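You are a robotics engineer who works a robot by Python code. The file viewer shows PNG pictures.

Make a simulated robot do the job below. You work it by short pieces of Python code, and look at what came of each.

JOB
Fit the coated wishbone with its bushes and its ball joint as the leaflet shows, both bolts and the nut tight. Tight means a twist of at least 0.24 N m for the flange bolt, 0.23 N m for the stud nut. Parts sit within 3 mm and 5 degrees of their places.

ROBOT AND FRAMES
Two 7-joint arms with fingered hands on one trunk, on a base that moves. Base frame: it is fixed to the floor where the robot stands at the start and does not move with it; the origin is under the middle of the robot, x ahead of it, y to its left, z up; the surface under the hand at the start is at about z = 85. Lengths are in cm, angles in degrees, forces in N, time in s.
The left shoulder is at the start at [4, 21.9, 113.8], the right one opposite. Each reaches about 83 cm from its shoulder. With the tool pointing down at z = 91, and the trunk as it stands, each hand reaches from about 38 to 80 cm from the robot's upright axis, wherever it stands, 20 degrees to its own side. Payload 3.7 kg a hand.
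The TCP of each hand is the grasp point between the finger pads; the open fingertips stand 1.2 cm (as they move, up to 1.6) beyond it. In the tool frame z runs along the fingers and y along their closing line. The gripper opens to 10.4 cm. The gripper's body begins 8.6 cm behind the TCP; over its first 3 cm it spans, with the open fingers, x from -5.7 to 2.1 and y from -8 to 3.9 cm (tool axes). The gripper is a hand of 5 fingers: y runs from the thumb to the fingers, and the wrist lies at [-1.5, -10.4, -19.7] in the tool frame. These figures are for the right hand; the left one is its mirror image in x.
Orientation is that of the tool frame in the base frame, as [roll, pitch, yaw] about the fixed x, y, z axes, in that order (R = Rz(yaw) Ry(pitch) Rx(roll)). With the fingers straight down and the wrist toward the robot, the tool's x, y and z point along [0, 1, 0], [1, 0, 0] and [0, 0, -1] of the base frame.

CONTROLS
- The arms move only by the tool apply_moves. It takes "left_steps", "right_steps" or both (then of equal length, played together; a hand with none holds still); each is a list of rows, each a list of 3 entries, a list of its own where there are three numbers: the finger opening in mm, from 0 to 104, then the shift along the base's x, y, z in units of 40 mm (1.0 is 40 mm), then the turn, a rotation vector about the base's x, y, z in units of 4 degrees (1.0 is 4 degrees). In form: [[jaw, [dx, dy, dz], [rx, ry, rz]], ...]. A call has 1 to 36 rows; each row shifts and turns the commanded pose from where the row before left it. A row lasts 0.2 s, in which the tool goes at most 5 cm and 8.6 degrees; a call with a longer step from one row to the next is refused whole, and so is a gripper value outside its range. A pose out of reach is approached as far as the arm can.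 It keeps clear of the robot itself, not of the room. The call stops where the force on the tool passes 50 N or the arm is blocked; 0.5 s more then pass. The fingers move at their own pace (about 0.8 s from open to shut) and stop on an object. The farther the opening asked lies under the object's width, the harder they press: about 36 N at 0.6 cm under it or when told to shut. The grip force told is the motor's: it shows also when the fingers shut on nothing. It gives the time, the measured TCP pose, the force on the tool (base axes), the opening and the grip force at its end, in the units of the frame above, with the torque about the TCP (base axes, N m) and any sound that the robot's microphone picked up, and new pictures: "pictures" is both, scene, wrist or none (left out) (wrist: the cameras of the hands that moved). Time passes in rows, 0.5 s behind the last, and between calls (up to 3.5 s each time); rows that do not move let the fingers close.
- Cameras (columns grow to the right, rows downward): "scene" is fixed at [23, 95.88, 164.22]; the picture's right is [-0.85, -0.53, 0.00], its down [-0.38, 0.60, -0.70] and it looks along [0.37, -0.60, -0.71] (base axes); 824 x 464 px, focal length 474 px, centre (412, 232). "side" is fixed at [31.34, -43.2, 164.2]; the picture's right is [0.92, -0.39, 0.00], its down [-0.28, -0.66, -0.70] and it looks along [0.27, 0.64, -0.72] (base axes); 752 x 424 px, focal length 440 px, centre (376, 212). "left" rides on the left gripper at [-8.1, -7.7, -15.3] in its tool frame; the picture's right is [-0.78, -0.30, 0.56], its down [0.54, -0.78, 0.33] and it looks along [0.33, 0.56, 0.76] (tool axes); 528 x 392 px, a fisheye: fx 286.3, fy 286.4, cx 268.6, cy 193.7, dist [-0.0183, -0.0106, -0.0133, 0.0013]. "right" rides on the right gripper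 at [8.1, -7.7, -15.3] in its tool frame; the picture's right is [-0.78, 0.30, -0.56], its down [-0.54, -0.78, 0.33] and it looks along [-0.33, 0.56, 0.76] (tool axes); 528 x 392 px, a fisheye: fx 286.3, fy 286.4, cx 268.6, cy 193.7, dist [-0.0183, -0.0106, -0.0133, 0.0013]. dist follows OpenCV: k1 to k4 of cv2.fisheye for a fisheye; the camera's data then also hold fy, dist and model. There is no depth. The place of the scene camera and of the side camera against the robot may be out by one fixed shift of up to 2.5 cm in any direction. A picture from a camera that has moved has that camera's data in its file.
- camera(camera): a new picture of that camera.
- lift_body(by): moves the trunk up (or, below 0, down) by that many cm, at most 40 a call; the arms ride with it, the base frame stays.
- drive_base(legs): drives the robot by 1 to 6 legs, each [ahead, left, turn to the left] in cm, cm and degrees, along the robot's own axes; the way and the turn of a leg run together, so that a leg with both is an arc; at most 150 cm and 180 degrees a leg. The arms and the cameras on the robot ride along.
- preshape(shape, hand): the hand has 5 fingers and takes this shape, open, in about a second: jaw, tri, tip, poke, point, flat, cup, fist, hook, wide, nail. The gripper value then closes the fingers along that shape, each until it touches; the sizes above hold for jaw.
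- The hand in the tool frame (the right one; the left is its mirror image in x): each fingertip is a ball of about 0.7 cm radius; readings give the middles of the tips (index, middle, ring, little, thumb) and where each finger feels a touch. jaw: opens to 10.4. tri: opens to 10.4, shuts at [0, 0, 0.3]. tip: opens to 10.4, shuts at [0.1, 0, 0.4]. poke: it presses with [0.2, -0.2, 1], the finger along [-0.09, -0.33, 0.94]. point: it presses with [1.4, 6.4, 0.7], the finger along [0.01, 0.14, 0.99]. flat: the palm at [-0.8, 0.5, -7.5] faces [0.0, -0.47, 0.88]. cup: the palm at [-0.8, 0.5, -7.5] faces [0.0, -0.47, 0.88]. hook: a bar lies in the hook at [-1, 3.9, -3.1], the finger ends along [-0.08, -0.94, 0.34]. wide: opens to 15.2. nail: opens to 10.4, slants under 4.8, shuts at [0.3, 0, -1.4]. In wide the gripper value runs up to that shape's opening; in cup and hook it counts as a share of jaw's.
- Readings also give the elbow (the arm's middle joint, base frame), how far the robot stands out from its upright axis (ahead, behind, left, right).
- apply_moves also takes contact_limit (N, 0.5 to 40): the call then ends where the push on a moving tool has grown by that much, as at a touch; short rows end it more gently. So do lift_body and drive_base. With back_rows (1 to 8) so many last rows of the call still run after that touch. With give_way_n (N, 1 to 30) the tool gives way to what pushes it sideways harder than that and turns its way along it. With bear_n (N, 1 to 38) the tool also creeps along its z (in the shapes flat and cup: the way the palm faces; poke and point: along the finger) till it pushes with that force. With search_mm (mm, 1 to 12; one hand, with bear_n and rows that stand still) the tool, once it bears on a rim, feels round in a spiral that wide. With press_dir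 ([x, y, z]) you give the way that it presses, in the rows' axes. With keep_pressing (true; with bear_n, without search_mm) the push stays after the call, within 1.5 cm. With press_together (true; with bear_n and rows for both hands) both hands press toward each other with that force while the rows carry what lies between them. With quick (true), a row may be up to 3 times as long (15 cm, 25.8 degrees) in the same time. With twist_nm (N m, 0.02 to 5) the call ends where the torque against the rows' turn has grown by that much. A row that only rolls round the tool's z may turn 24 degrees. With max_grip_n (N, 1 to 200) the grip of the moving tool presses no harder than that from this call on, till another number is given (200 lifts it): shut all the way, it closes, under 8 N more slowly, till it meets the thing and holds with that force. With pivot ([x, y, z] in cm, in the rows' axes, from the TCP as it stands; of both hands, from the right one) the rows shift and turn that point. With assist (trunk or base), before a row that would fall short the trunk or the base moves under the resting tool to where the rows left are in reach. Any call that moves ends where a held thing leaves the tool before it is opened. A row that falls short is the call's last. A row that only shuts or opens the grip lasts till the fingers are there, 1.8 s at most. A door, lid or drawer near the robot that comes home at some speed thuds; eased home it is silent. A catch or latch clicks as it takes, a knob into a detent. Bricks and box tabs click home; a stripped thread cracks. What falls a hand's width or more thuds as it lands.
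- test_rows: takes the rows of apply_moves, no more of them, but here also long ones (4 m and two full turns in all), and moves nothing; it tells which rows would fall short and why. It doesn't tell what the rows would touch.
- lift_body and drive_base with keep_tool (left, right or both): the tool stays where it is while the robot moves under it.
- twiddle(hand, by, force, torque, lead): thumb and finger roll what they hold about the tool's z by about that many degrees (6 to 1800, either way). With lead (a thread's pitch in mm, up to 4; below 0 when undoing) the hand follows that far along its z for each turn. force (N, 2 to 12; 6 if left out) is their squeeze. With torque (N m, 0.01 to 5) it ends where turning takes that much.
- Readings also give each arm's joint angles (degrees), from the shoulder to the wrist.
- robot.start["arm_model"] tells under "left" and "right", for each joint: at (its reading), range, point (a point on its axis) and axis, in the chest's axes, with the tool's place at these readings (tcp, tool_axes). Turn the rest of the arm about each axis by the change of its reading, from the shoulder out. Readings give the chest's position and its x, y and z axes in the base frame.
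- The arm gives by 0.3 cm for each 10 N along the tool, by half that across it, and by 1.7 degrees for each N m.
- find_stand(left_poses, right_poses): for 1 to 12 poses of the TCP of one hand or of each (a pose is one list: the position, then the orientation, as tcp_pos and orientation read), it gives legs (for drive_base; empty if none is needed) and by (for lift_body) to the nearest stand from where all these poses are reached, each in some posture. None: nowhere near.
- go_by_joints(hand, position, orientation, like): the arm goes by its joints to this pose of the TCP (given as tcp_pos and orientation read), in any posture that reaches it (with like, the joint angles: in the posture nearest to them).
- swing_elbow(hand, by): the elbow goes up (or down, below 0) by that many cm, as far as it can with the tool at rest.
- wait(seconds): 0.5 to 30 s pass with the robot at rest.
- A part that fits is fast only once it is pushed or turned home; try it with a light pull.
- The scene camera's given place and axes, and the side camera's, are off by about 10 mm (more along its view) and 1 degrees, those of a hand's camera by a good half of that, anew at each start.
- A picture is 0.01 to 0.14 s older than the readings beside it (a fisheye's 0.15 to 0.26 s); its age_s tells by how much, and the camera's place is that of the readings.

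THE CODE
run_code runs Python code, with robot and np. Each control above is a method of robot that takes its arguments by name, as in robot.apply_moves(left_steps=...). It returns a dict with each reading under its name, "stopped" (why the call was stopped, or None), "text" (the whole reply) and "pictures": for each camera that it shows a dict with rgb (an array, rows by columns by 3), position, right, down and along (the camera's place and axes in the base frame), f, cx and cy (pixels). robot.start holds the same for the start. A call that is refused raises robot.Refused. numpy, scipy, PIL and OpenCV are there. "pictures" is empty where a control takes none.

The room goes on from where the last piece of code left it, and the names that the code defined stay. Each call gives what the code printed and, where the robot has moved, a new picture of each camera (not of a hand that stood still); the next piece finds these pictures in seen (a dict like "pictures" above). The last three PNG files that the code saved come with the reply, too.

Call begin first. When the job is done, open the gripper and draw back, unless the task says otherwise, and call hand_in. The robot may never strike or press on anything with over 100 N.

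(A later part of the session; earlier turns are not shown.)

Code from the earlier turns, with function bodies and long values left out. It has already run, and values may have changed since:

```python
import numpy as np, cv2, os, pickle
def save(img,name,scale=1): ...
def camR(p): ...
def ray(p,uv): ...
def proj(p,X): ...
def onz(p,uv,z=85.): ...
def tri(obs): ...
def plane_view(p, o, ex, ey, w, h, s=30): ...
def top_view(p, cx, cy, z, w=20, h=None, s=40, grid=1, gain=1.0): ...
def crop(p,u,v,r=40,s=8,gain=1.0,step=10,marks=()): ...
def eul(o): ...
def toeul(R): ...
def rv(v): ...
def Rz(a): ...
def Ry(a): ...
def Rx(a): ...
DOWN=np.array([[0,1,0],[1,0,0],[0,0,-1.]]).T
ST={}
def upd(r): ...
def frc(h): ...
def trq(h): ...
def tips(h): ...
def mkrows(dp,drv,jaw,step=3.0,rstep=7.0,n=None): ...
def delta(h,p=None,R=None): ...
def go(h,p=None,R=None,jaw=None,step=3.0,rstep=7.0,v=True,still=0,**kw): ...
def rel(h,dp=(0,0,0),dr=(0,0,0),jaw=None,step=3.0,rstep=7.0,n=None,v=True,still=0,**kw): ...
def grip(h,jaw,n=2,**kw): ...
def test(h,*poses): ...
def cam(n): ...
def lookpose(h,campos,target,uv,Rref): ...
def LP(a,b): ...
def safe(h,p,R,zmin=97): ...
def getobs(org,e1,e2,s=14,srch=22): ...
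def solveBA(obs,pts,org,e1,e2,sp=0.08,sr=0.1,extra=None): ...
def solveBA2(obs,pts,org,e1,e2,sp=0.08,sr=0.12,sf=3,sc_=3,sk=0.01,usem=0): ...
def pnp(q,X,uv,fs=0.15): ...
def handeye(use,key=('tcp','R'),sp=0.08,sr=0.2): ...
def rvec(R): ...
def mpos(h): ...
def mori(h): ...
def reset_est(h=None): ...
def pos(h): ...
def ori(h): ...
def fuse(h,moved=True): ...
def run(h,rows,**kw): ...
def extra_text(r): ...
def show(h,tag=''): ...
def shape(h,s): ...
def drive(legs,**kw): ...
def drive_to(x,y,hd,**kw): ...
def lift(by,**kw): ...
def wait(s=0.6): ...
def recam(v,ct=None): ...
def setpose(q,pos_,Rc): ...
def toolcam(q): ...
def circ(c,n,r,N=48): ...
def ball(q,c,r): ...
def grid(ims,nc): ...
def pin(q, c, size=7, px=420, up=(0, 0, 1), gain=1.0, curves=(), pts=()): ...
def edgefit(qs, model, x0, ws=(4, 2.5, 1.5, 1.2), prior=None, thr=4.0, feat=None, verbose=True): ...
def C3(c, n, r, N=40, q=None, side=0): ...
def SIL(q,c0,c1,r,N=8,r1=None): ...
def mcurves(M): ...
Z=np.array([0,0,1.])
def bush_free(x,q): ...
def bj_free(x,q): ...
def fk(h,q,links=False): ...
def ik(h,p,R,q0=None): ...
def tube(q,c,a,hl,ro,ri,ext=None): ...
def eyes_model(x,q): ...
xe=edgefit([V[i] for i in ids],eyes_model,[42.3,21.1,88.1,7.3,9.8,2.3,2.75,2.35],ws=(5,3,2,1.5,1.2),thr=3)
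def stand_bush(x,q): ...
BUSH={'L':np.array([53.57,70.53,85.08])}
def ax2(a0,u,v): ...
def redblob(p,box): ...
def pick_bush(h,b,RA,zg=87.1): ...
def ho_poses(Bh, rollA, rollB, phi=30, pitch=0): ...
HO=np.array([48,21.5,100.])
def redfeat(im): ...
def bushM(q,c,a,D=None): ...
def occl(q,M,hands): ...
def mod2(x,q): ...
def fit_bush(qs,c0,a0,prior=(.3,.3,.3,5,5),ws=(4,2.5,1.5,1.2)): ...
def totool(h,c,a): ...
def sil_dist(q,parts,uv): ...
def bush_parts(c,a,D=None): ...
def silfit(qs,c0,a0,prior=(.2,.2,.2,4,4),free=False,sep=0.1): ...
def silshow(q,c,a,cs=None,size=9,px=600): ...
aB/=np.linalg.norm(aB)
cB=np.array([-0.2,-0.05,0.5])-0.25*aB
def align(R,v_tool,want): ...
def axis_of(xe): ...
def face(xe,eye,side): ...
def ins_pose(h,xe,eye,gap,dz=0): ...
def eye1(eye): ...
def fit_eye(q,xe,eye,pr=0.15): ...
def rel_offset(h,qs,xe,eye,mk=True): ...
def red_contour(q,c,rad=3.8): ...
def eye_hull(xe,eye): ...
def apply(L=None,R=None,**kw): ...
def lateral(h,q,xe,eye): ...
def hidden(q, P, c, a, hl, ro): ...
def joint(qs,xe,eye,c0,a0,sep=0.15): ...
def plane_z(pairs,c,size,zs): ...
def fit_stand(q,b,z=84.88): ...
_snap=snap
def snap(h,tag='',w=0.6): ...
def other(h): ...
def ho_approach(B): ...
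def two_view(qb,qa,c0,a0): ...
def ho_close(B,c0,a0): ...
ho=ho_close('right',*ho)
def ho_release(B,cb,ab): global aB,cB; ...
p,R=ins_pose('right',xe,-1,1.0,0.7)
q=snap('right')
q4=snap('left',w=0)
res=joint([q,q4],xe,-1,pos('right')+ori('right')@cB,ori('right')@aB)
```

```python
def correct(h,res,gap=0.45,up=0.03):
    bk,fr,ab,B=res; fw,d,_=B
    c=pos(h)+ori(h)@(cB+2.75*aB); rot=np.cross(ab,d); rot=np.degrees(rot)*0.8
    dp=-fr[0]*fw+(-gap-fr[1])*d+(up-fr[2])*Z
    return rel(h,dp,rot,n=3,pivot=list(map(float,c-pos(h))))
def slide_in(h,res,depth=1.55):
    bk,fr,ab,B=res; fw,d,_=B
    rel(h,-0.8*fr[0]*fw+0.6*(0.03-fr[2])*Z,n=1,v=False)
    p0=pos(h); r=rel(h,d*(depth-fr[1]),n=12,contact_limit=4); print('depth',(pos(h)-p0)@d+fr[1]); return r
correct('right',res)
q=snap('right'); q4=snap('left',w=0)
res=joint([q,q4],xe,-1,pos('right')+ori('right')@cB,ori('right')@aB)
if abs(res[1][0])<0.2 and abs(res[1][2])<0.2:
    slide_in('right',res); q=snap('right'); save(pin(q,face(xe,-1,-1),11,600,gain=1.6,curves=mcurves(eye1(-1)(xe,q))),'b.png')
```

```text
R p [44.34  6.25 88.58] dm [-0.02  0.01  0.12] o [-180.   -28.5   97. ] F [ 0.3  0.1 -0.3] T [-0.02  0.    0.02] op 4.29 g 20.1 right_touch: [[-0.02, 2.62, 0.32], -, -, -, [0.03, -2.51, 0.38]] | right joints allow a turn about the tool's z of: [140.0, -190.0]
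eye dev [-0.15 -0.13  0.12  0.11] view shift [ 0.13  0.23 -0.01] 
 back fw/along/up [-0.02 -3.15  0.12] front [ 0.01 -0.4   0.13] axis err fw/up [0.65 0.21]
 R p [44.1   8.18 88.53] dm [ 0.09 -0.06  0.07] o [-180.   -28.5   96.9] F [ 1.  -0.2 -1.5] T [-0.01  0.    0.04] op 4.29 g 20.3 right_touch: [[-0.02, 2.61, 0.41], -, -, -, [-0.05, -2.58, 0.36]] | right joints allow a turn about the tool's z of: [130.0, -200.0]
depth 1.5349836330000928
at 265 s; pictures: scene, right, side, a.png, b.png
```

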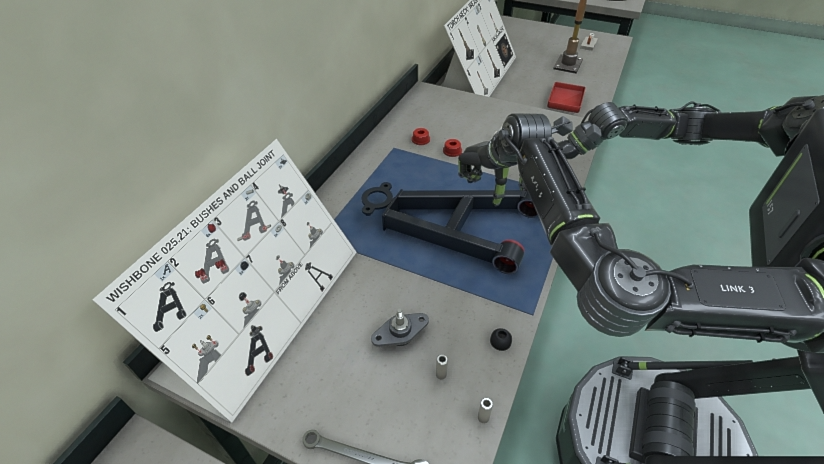

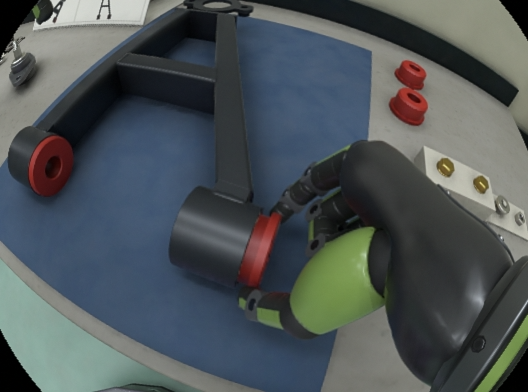

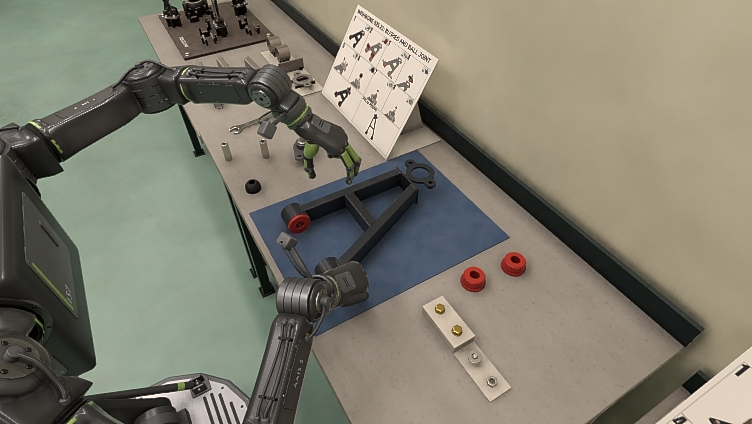

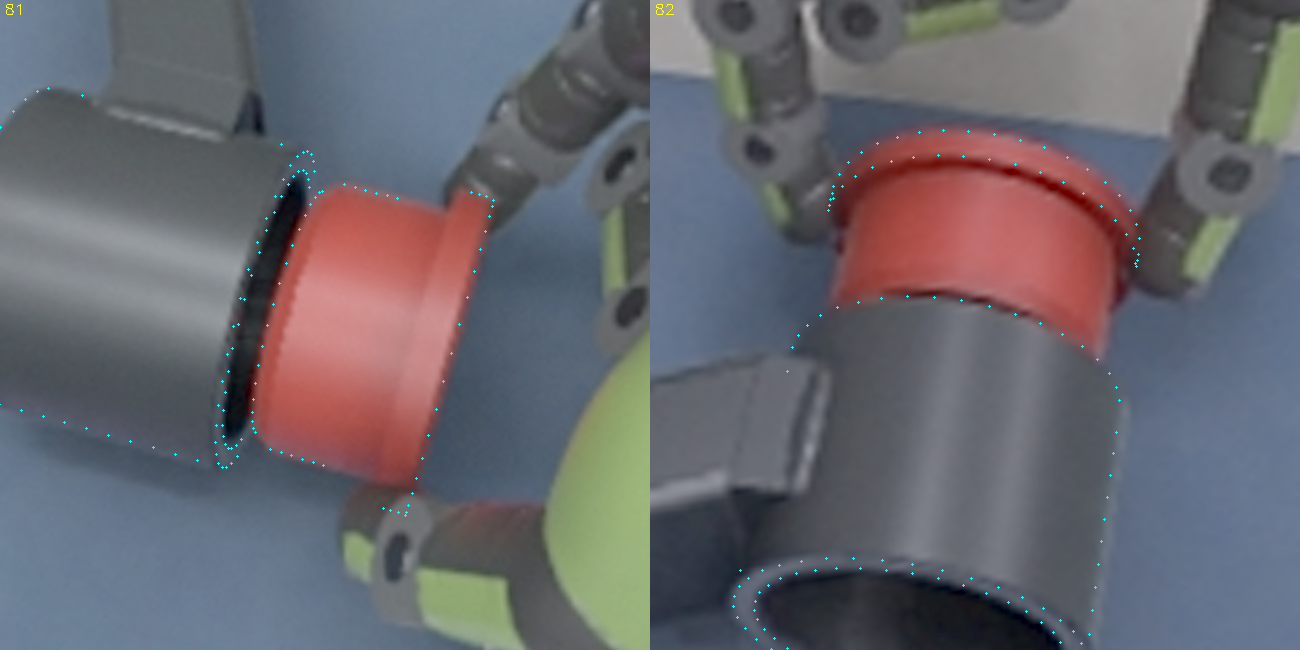

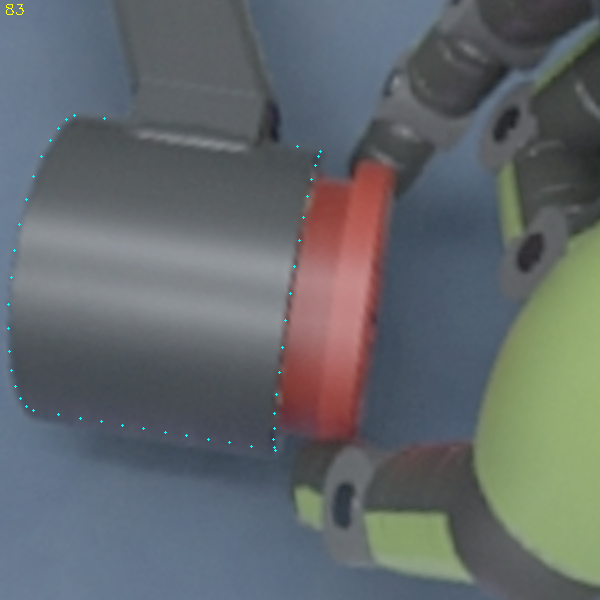

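```python
def push_home(h,eye,res,jaw_open=63):
    side=-1 if h=='right' else 1; fw,d,_=res[3]
    grip(h,jaw_open,n=3,v=False); rel(h,-1.9*d,n=3,v=False); grip(h,24,n=3,v=False)
    f=face(xe,eye,side); T=(tips(h)[[0,4]]-f)@res[3].T; print('tips',T)
    rel(h,-T[:,0].mean()*fw*0.5+(0.05-T[:,2].mean())*Z,n=2,v=False)
    p0=pos(h); r=rel(h,d*2.0,n=12,contact_limit=4); print('went',(pos(h)-p0)@d)
    q=snap(h); save(pin(q,f,11,600,gain=1.6,curves=mcurves(eye1(eye)(xe,q))),'a.png'); show(h)
push_home('right',-1,res)
```

```text
tips [[ 1.83 -2.92  0.24]
 [-2.09 -3.02  0.38]]
 R p [44.16  8.13 88.27] dm [0.16 0.02 0.12] o [-180.   -28.6   97. ] F [-0.5 -2.1  1. ] T [-0.02 -0.02  0.03] op 2.14 g 0.0 right_touch: [-, -, -, -, [0.29, -2.26, 1.14]] | right joints allow a turn about the tool's z of: [130.0, -200.0] | stopped in row 12 (right hand): the force on the tool changed by as much as was asked; the commanded pose now lies on the row's line, as far along as the tool got
went 1.8443394747707258
 R p [44.16  8.13 88.27] dm [0.17 0.01 0.11] o [-180.   -28.6   97. ] F [-0.5 -2.2  0. ] T [-0.01 -0.02  0.03] op 2.52 g 0.1 left_mean force: [-0.23, -0.14, 0.08] | right_mean force: [0.18, -2.16, 0.1] | right_touch: [-, -, -, -, [0.33, -2.32, 1.16]]
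at 274 s; pictures: scene, right, side, a.png
```

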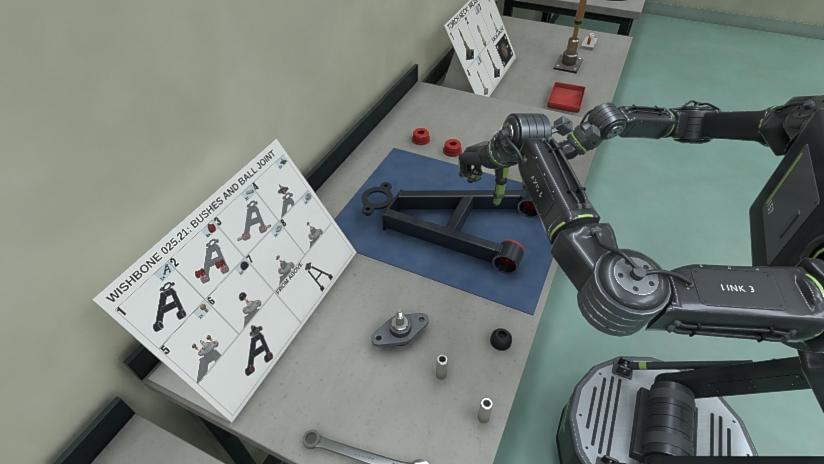

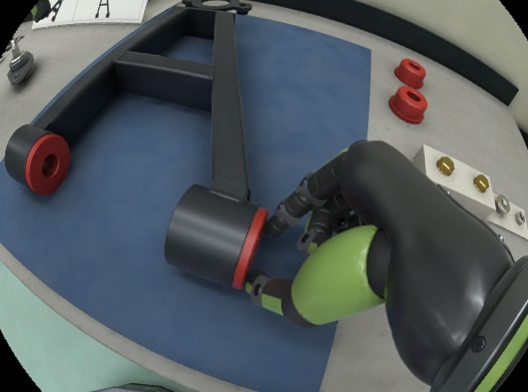

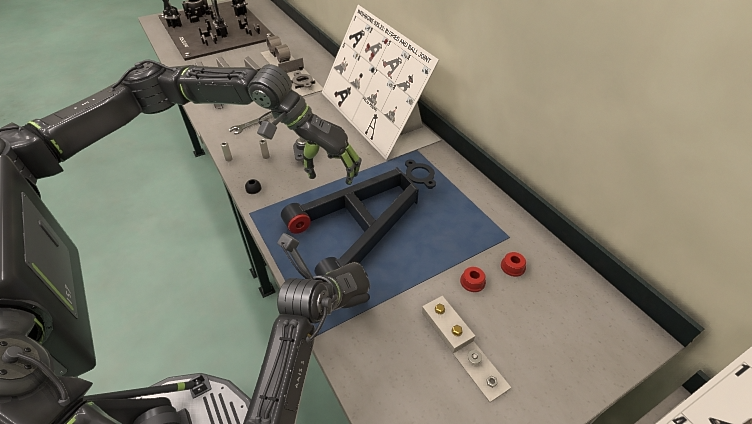

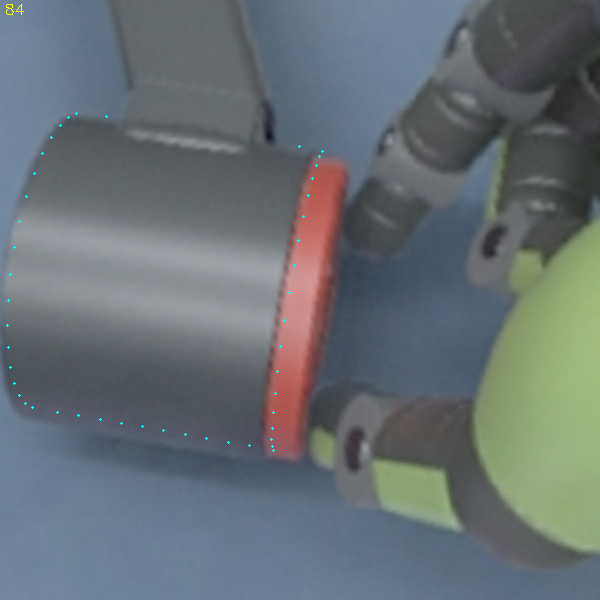

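```python
fw,d,_=res[3]
rel('right',-0.4*d+0.25*fw-0.1*Z,[0,0,1.5],n=2)
p0=pos('right'); r=rel('right',d*0.8,n=10,contact_limit=6); print('went',(pos('right')-p0)@d)
q=snap('right'); save(pin(q,face(xe,-1,-1),11,600,gain=1.6,curves=mcurves(eye1(-1)(xe,q))),'a.png'); show('right')
```

```text
R p [44.45  7.76 88.19] dm [-0.05 -0.03  0.06] o [-179.9  -28.6   98.5] F [-0.1  0.9  0.1] T [0.01 0.03 0.  ] op 2.57 g 0.1 right joints allow a turn about the tool's z of: [140.0, -190.0]
 R p [44.41  8.04 88.19] dm [0.09 0.01 0.09] o [-179.9  -28.6   98.5] F [-0.8 -2.8  0.8] T [-0.03  0.   -0.05] op 2.42 g 0.1 right_touch: [[0.35, 1.99, 1.08], -, -, -, -] | right joints allow a turn about the tool's z of: [140.0, -190.0] | heard: snap | stopped in row 10 (right hand): the force on the tool changed by as much as was asked; the commanded pose now lies on the row's line, as far along as the tool got
went 0.2837468849118496
 R p [44.41  8.04 88.19] dm [ 0.07 -0.03  0.05] o [-179.9  -28.6   98.5] F [-0.4 -4.4 -0.1] T [-0.03  0.   -0.05] op 2.6 g 0.0 left_mean force: [0.25, 0.17, -0.04] | right_mean force: [-0.18, -2.55, 0.25] | right_touch: [[0.35, 2.13, 1.21], -, -, -, -]
at 278 s; pictures: scene, side, a.png
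```

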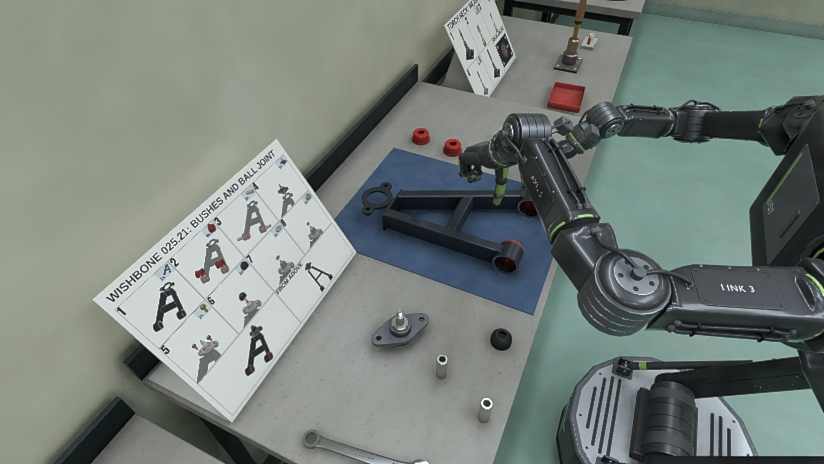

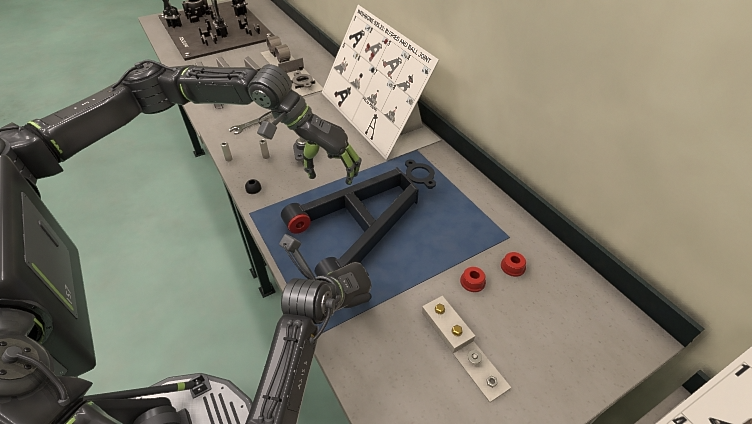

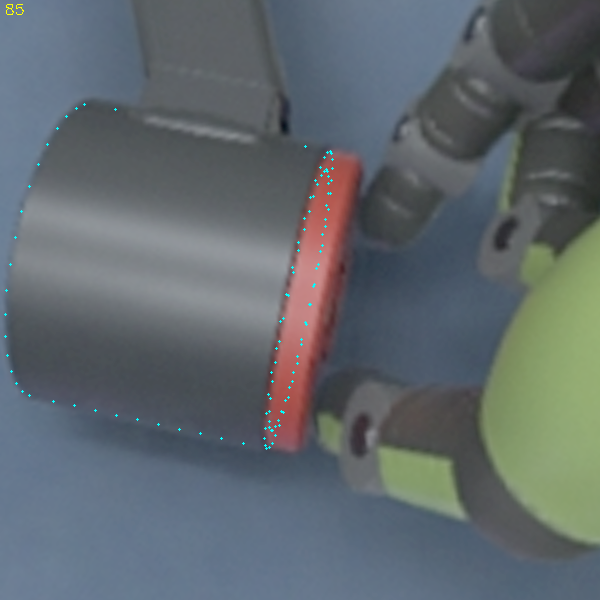

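```python
rel('right',-1.5*d,n=2,v=False); rel('right',[0,0,14],v=False)
go('right',[52,-2,104],Rz(5)@DOWN)
go('left',[44,40,108],Rz(0)@DOWN)
shape('right','tri'); shape('left','tip')
drive_to(3,10,8)
RA=Rz(0)@DOWN
for k in '21':
    b=BUSH[k]; test('right',([b[0],b[1],100],RA),([b[0],b[1],87],RA))
```

```text
R p [ 52.  -2. 104.] dm [ 0.01 -0.01 -0.01] o [-180.    0.   95.] F [-0.1  0.5 -0.3] T [ 0.02 -0.03  0.  ] op 2.37 g 0.0 right joints allow a turn about the tool's z of: [120.0, -110.0]
 L p [ 44.02  40.05 107.97] dm [ 0.12  0.27 -0.17] o [179.9  -0.   90. ] F [ 0.2  1.1 -0.1] T [-0.01 -0.02  0.01] op 6.63 g 0.1 left joints allow a turn about the tool's z of: [110.0, -130.0]
right tri 9.46 [[0.82, 5.7, 0.21], [-0.94, 5.36, 0.32], [-2.55, -0.65, -5.59], [-3.59, -0.8, -6.14], [-0.01, -5.78, 0.17]] None
left tip 10.36 [[-0.14, 5.81, 0.31], [0.93, -0.41, -4.31], [2.55, -0.75, -5.56], [3.7, -0.81, -6.2], [-0.01, -6.07, 0.19]] None
base [3.57, 10.17, 7.8] None 
4 rows: every row is in reach
right fingertips at the last pose, as now bent (base frame): [[77.4, 0.4, 86.8], [77.5, -1.3, 86.7], [70.9, -2.9, 92.7], [70.8, -4.0, 93.2], [65.7, -0.4, 87.0]]
5 rows: right hand would fall short: row 3, 4, 5 (row 3: the arm is stretched; short by 1.5 cm and 0.0 degrees; no clear posture reaches the last pose from here; it does with the base 10.0 cm ahead and 0.0 to the left; it does with the tool turned by [0.0, -30.0, 0.0] degrees about the base axes; with assist the robot looks for a place from which the rows are in reach)
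right fingertips at the last pose, as now bent (base frame): [[87.9, 0.5, 86.8], [88.0, -1.2, 86.7], [81.4, -2.8, 92.7], [81.3, -3.9, 93.2], [76.2, -0.3, 87.0]]
at 287 s; pictures: scene, right, left, side
```

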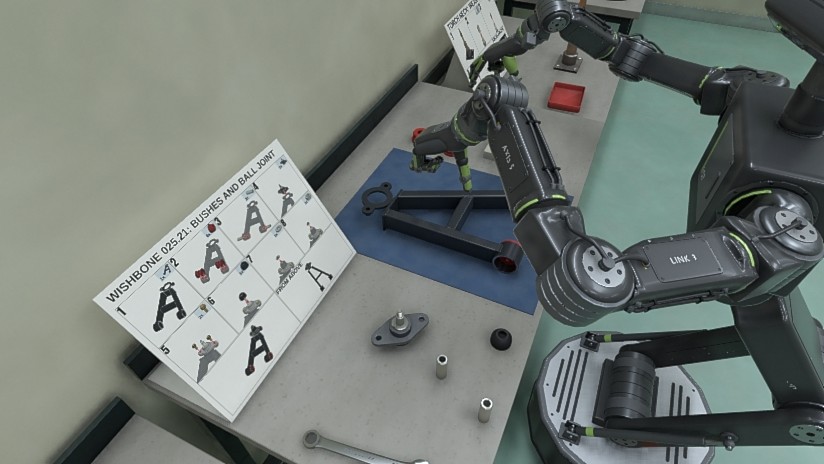

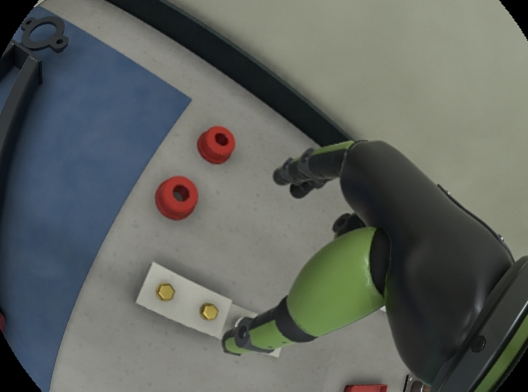

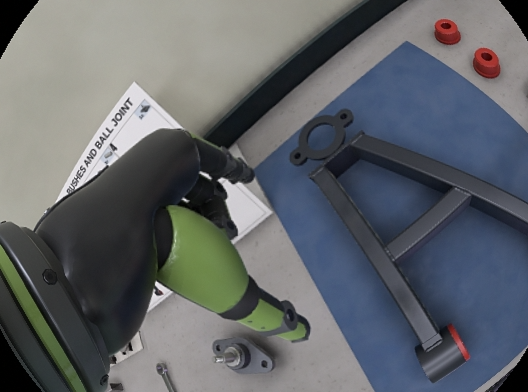

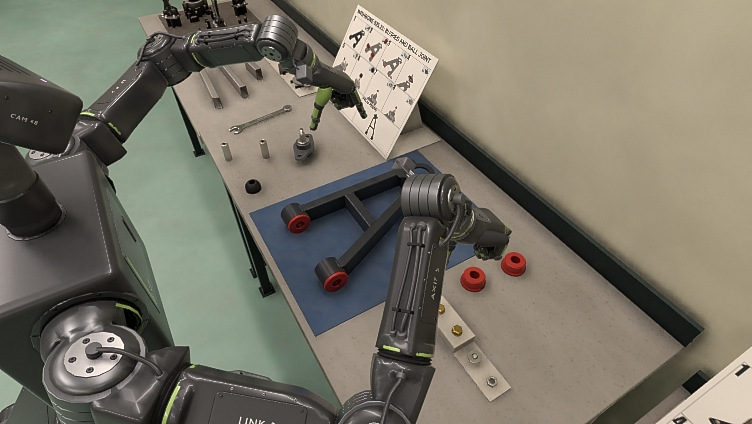

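```python
b=np.r_[BUSH['2'][:2],84.88]
def pick_bush(h,b,RA,zg=87.05):
    go(h,[b[0],b[1],92],RA,jaw=70)
    b1=fit_stand(snap(h,w=1),b); b2=fit_stand(snap(h,w=1.5),b1)
    if np.linalg.norm(b2-b1)>0.12 or np.linalg.norm(b2-b)>0.8: print('moved',b,b1,b2); return None
    r=go(h,[b2[0],b2[1],zg],RA,jaw=64,step=1.0,contact_limit=4)
    if r['stopped']: return None
    grip(h,30,n=4,max_grip_n=12); print(ST[h+'_fingertips'])
    return b2
go('right',[b[0],b[1],100],RA)
b=pick_bush('right',b,RA)
q=snap('right')
if b is not None: save(pin(q,b+Z,14,600,curves=mcurves(bushM(q,b,Z))),'a.png')
```

```text
R p [ 71.63  -0.35 100.07] dm [ 0.13 -0.01  0.07] o [-179.9    0.    90. ] F [ 0.   1.4 -0.1] T [ 0.06  0.01 -0.03] op 9.37 g 0.2 right joints allow a turn about the tool's z of: [70.0, -70.0]
 R p [71.51 -0.37 92.  ] dm [ 0.02 -0.06  0.  ] o [180.  -0.  90.] F [ 0.4  0.6 -0.4] T [0.02 0.01 0.03] op 7.16 g 0.0 right joints allow a turn about the tool's z of: [70.0, -70.0]
silfit [ 0.13 -0.01 -0.    0.   -0.  ] []  med 0.43
silfit [ 0.01 -0.01 -0.    0.   -0.  ] []  med 0.42
 R p [71.62 -0.34 87.04] dm [-0.06  0.08 -0.04] o [180.  -0.  90.] F [-0.6  0.4  0.3] T [ 0.    0.01 -0.02] op 6.32 g 0.0 right joints allow a turn about the tool's z of: [70.0, -70.0]
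 R p [71.62 -0.34 87.04] dm [-0.03  0.09 -0.03] o [180.  -0.  90.] F [ 0.6  0.1 -0.2] T [ 0.02 -0.04 -0.03] op 3.8 g 10.8 left_mean force: [-0.12, 0.22, 0.08] | right_mean force: [0.16, 0.07, 0.0] | right_touch: [[0.64, 2.0, 0.41], [-0.76, 2.06, 0.4], -, -, [0.05, -2.24, 0.28]] | right joints allow a turn about the tool's z of: [70.0, -70.0]
[[0.93, 2.47, 0.4], [-0.9, 2.61, 0.38], [-2.49, -0.74, -6.2], [-3.56, -0.7, -6.82], [0.02, -2.73, 0.32]]
at 299 s; pictures: scene, right, side, a.png
```

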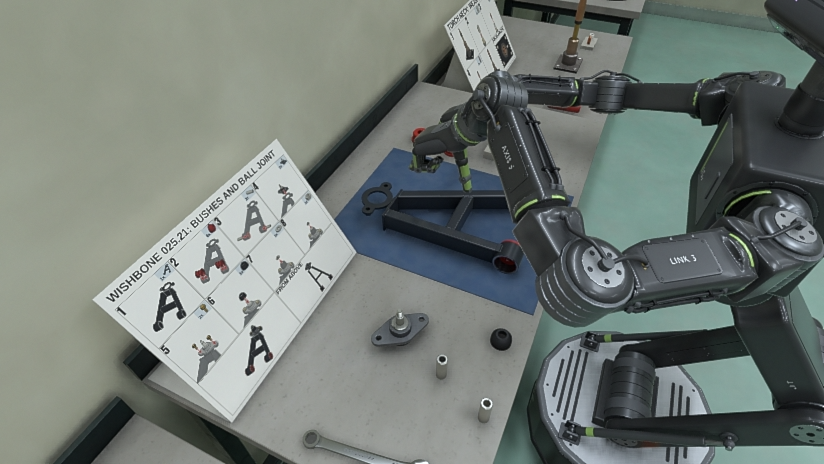

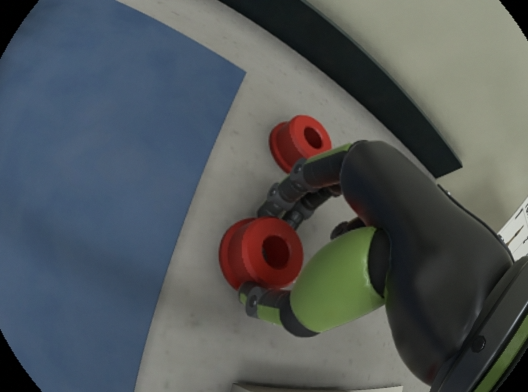

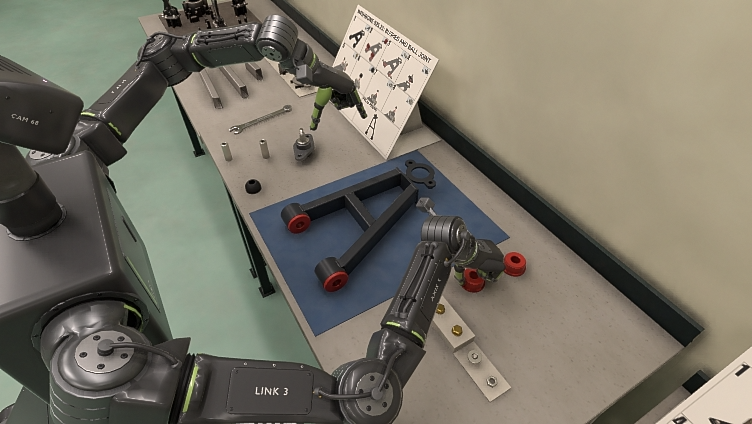

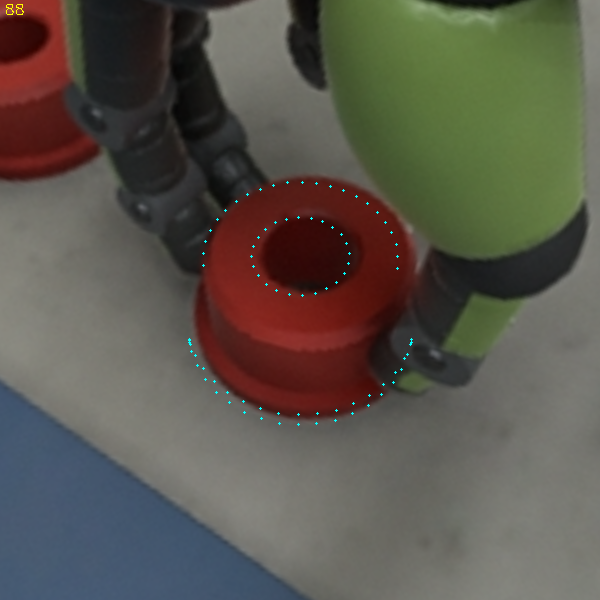

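```python
rel('right',[0,0,3],step=0.8,v=False); go('right',[62,0,104])
drive_to(-9,14,7.8)
go('left',[46,44,110],Rz(0)@DOWN)
go('right',[50,10,105],Rz(10)@DOWN)
ho=ho_approach('left')
```

```text
R p [ 62.01  -0.   104.02] dm [ 0.04 -0.02  0.12] o [180.  -0.  90.] F [ 0.2  0.6 -0.9] T [-0.01  0.02  0.  ] op 3.71 g 12.2 right_touch: [[0.71, 2.02, 0.4], [-0.83, 2.04, 0.44], -, -, [-0.09, -2.28, 0.29]] | right joints allow a turn about the tool's z of: [110.0, -130.0]
base [-9.44, 13.85, 7.9] None right_touch: [[0.68, 2.04, 0.29], [-0.82, 2.07, 0.38], -, -, [-0.12, -2.35, 0.29]]
 L p [ 46.01  43.97 110.01] dm [ 0.01 -0.04  0.01] o [-180.    0.   90.] F [-0.7 -0.7 -0.5] T [ 0.   -0.01  0.01] op 9.89 g 0.1 right_touch: [[0.76, 2.04, 0.44], [-0.82, 2.1, 0.36], -, -, [-0.08, -2.27, 0.26]] | left joints allow a turn about the tool's z of: [90.0, -120.0]
 R p [ 49.98   9.99 104.97] dm [-0.02 -0.01 -0.02] o [180.    0.1  99.9] F [-0.5  0.5 -0.3] T [0.04 0.01 0.02] op 3.7 g 11.9 right_touch: [[0.7, 1.99, 0.38], [-0.8, 2.15, 0.46], -, -, [-0.06, -2.26, 0.31]] | right joints allow a turn about the tool's z of: [110.0, -110.0]
silfit [-0.3   0.2   0.    1.85  2.1 ] []  med 0.23
in A [-0.31  0.01  2.15] [ 0.02 -0.04 -1.  ]
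 R p [ 48.45  11.95 105.15] dm [ 0.09 -0.11  0.02] o [-129.2  -37.8   34. ] F [-0.1  0.8 -0.4] T [ 0.02 -0.03  0.  ] op 3.75 g 11.9 right_touch: [[0.68, 2.08, 0.34], [-0.79, 2.09, 0.44], -, -, [-0.06, -2.3, 0.29]] | right joints allow a turn about the tool's z of: [90.0, -170.0]
 R p [ 48.44  19.97 101.06] dm [ 0.1  -0.08 -0.22] o [-129.3  -37.7   34.1] F [-0.6 -0.6 -0.9] T [-0.01  0.01  0.02] op 3.75 g 11.1 right_touch: [[0.72, 2.13, 0.47], [-0.81, 2.08, 0.48], -, -, [-0.02, -2.32, 0.27]] | right joints allow a turn about the tool's z of: [90.0, -160.0]
 L p [ 46.64  31.55 109.06] dm [-0.08  0.03 -0.04] o [180.   55.   97.4] F [0.  0.1 0.1] T [-0.02 -0.03  0.01] op 7.54 g 0.1 right_touch: [[0.72, 2.04, 0.43], [-0.82, 2.08, 0.33], -, -, [0.03, -2.39, 0.26]] | left joints allow a turn about the tool's z of: [120.0, -120.0]
 L p [ 47.48  24.99 102.5 ] dm [-0.16 -0.11  0.  ] o [180.   55.   97.4] F [-0.2 -0.5 -0.3] T [ 0.02  0.   -0.01] op 7.54 g 0.1 right_touch: [[0.73, 2.11, 0.38], [-0.78, 2.1, 0.39], -, -, [-0.15, -2.29, 0.21]] | left joints allow a turn about the tool's z of: [20.0, -130.0]
silfit [ 0.42 -0.35 -0.17  0.9  -1.17] [-0.39  0.32  0.22]  med 0.31
pred [48.01 21.68 99.79] [ 0.1  -0.84  0.54] B sees [48.43 21.32 99.62] [ 0.09 -0.82  0.56] A sees [48.04 21.65 99.84]
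 L p [ 48.45  21.42 100.02] dm [-0.01 -0.19  0.07] o [180.   55.   97.4] F [ 1.  -0.3 -0.1] T [-0.01  0.02  0.01] op 7.36 g 0.1 right_touch: [[0.65, 2.11, 0.39], [-0.82, 2.12, 0.35], -, -, [-0.04, -2.24, 0.3]] | left joints allow a turn about the tool's z of: [20.0, -130.0]
at 318 s; pictures: scene, right, left, side, a.png
```

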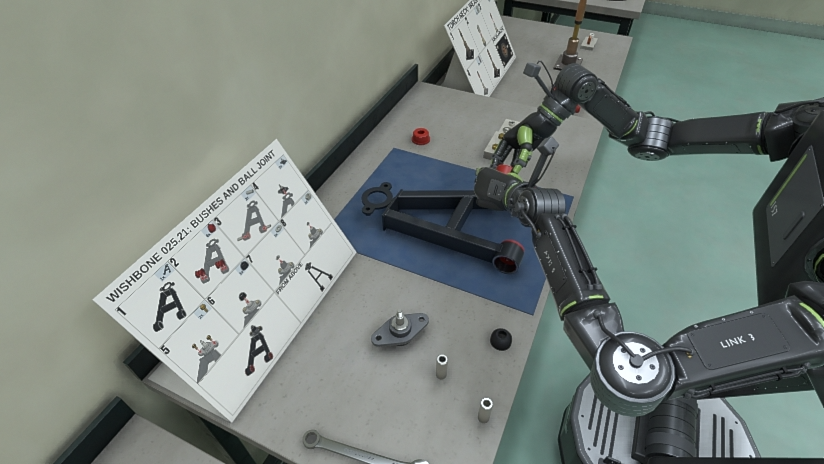

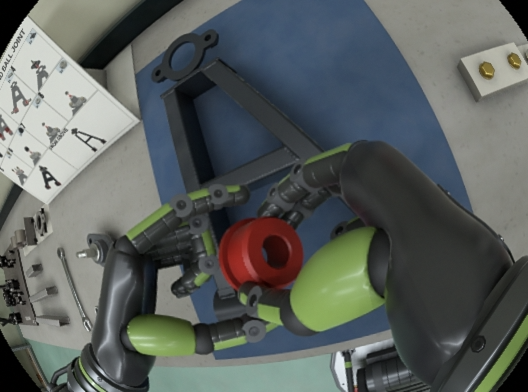

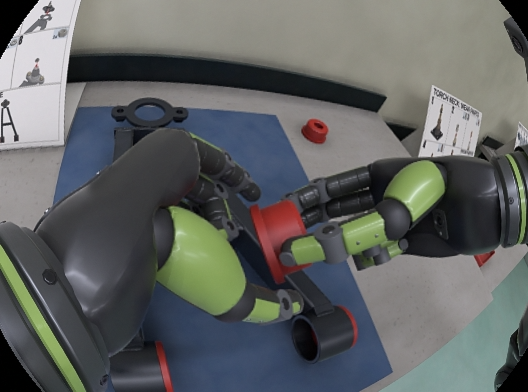

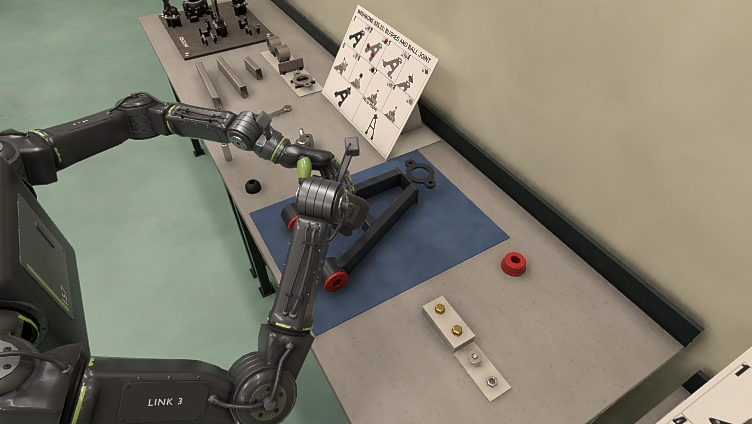

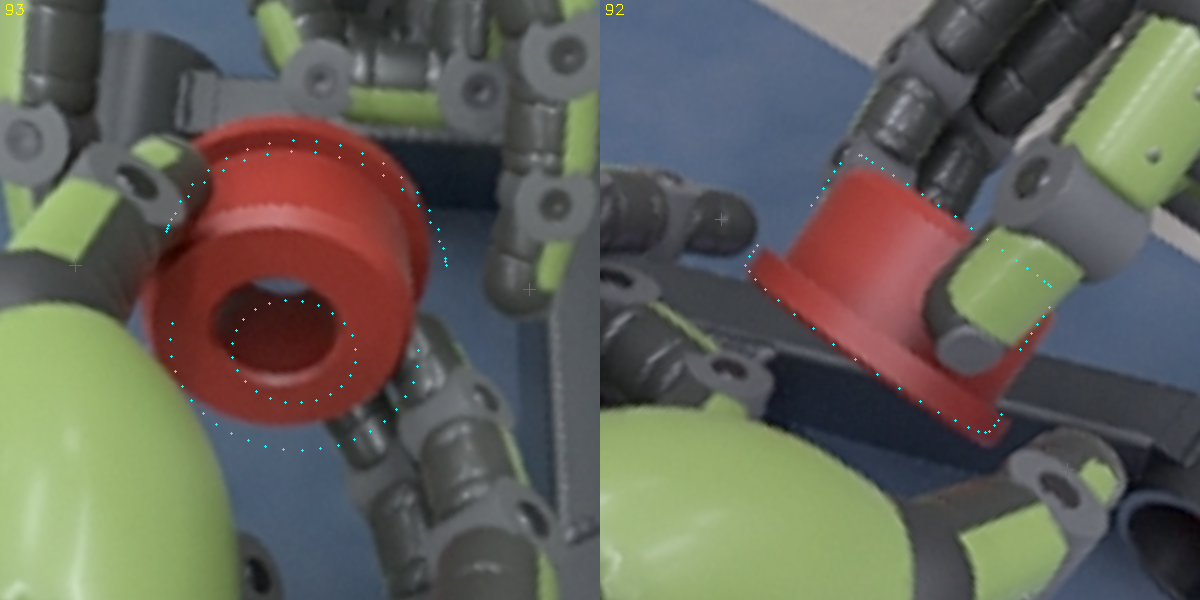

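```python
ho2=ho_close('left',np.array([48.1,21.6,99.85]),ho[1])
```

```text
silfit [ 0.12 -0.12 -0.26 -1.72  3.11] [-0.2   0.17  0.32]  med 0.26
rays meet within px [0.1, 0.0]
corr [-0.4   0.37  0.28]
 L p [ 48.06  21.77 100.28] dm [ 0.12 -0.05  0.06] o [180.   55.   97.5] F [ 1.5  0.  -0.6] T [-0.01  0.01  0.02] op 4.48 g 16.1 left_mean force: [0.81, -0.28, 0.07] | left_touch: [[0.08, 2.58, 0.44], -, -, -, [0.04, -2.57, 0.36]] | right_mean force: [-0.44, 0.15, -0.18] | right_touch: [[0.71, 1.99, 0.43], [-0.77, 2.06, 0.42], -, -, [0.02, -2.32, 0.38]] | left joints allow a turn about the tool's z of: [20.0, -130.0]
[[0.05, 3.02, 0.42], [0.92, -0.46, -5.83], [2.55, -0.72, -6.37], [3.6, -0.75, -7.03], [0.01, -3.12, 0.36]]
at 321 s; pictures: scene, left, side, a.png
```

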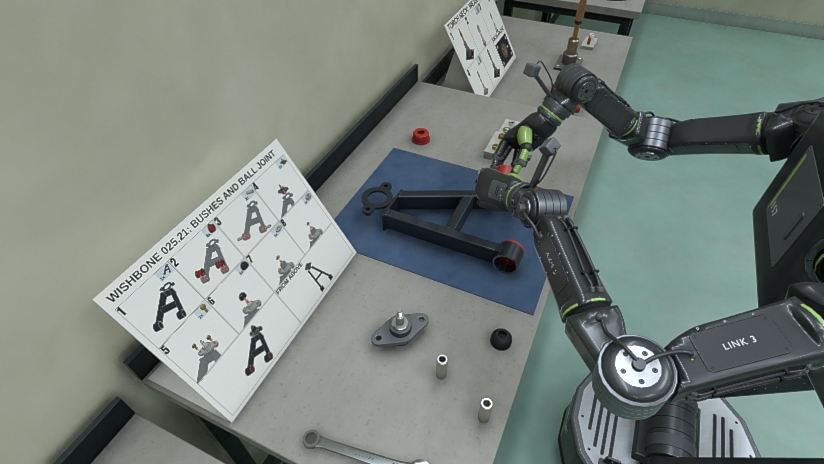

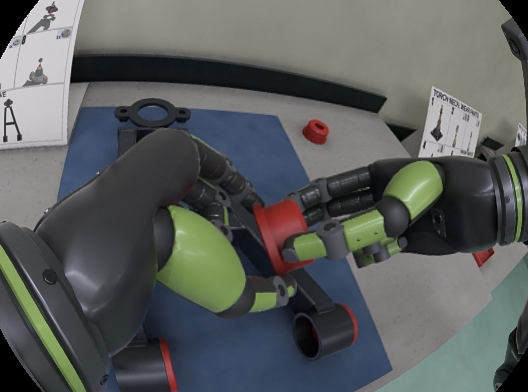

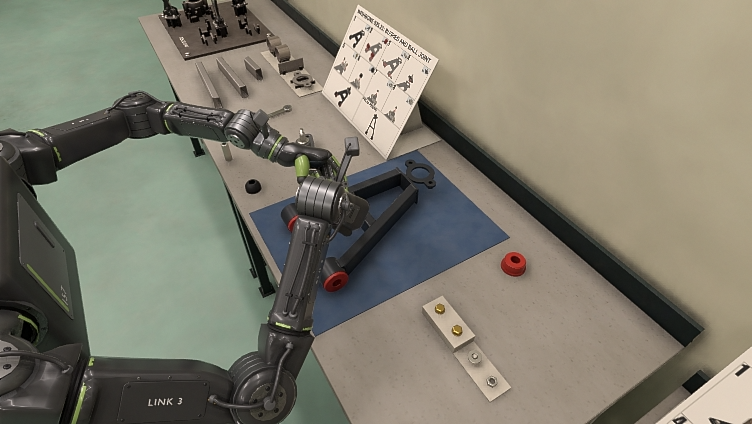

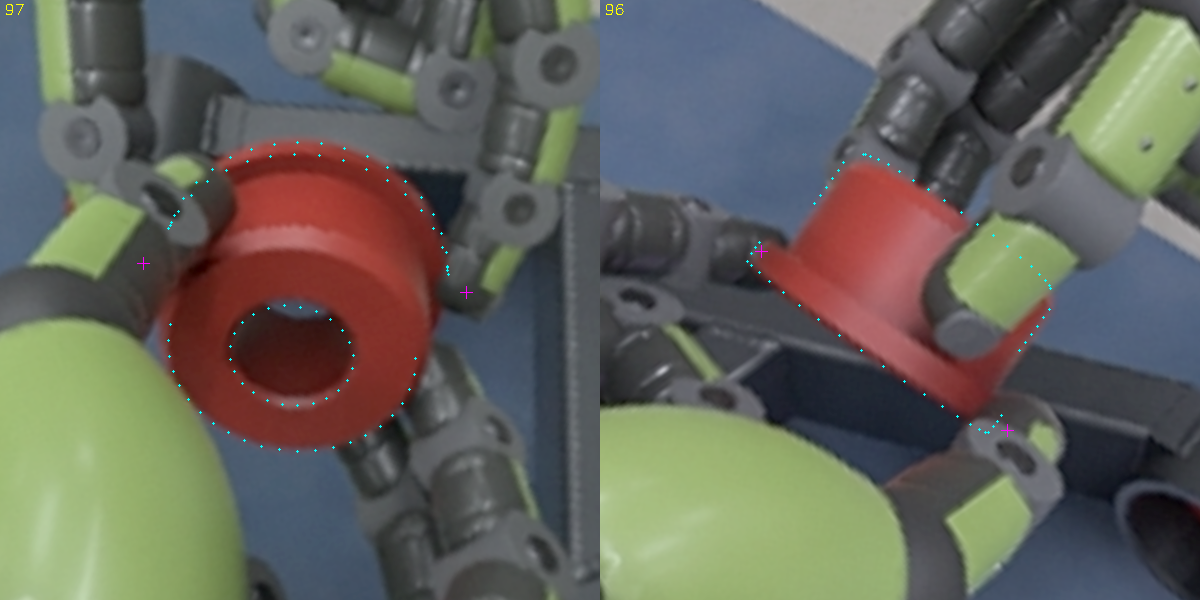

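```python
_tube=tube
FITTED={(1,-1),(-1,-1)}
def tube(q,c,a,hl,ro,ri,ext=None):
    eye=1 if (c-xe[:3])@axis_of(xe)>0 else -1; M=[]
    for s in(1,-1):
        f=c+s*hl*a; facing=(q['position']-f)@a*s>1.5; fit=(eye,s) in FITTED
        m=C3(f,a,ro,40,q,1); M.append((m[0],m[1],m[2]|(facing and not fit)))
        if fit:
            m=C3(f+s*0.5*a,a,2.7,40,q,1); M.append((m[0],m[1],m[2]|facing))
            m=C3(f+s*0.5*a,a,1.07,24); M.append((m[0],m[1],m[2]&((q['position']-f)@a*s>4)))
        else:
            m=C3(f,a,ri,40); M.append((m[0],m[1],m[2]&facing))
    m=SIL(q,c-hl*a,c+hl*a,ro,10); xdir=np.cross(a,Z)
    M.append((m[0],m[1],((m[0]-c)@xdir<0)|(abs((m[0]-c)@a)>1.5)))
    return M
ho_release('left',*ho2)
go('right',[52,4,108],Rz(20)@DOWN,v=False)
go('right',[52,-4,101],Rz(45)@DOWN)
p,R=ins_pose('left',xe,-1,1.8,5); go('left',p+[0,0,6],R)
p,R=ins_pose('left',xe,-1,1.0,0.7); go('left',p,R,step=1.5,contact_limit=4)
q=snap('left'); q4=snap('right',w=0)
res=joint([q,q4],xe,-1,pos('left')+ori('left')@cB,ori('left')@aB)
```

```text
L p [ 48.06  21.77 100.28] dm [ 0.11 -0.05  0.05] o [180.   55.   97.5] F [ 0.2 -0.1  0.7] T [ 0.04  0.   -0.01] op 4.38 g 19.7 left_mean force: [-0.29, -0.17, -0.03] | left_touch: [[0.16, 2.61, 0.43], -, -, -, [0.06, -2.77, 0.37]] | right_mean force: [0.07, -0.09, 0.06] | left joints allow a turn about the tool's z of: [20.0, -130.0]
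silfit [ 0.05 -0.16 -0.38 -1.88  2.87] [-0.12  0.19  0.1 ]  med 0.15
rays meet within px [0.2, 0.2]
in B: mid [ 0.13 -0.12  0.52] axis [-62.25  -0.03  27.75]
 R p [ 52.01  -3.98 100.99] dm [ 0.05  0.12 -0.06] o [179.9  -0.  135. ] F [-1.   0.1  0.5] T [0.01 0.01 0.03] op 6.81 g 0.0 left_touch: [[0.09, 2.61, 0.38], -, -, -, [0.16, -2.75, 0.31]] | right joints allow a turn about the tool's z of: [160.0, -70.0]
 L p [42.93 18.23 99.5 ] dm [0.01 0.03 0.19] o [179.9  27.7  97.5] F [ 0.1 -0.9 -0.4] T [0.04 0.   0.02] op 4.32 g 20.3 left_touch: [[0.16, 2.61, 0.46], -, -, -, [0.08, -2.67, 0.25]] | left joints allow a turn about the tool's z of: [170.0, -130.0]
 L p [43.03 17.45 89.18] dm [-0.01  0.09  0.14] o [179.9  27.7  97.5] F [ 0.2 -0.3  0.9] T [-0.01 -0.01 -0.01] op 4.29 g 19.7 left_touch: [[0.1, 2.62, 0.39], -, -, -, [0.12, -2.72, 0.22]] | left joints allow a turn about the tool's z of: [40.0, -140.0]
eye dev [-0.04  0.1   0.1   0.05] view shift [-0.24 -0.2  -0.02] 
 back fw/along/up [ 0.03 -3.72  0.61] front [ 0.03 -0.97  0.56] axis err fw/up [ 0.06 -1.14]
at 338 s; pictures: scene, right, left, side, a.png
```

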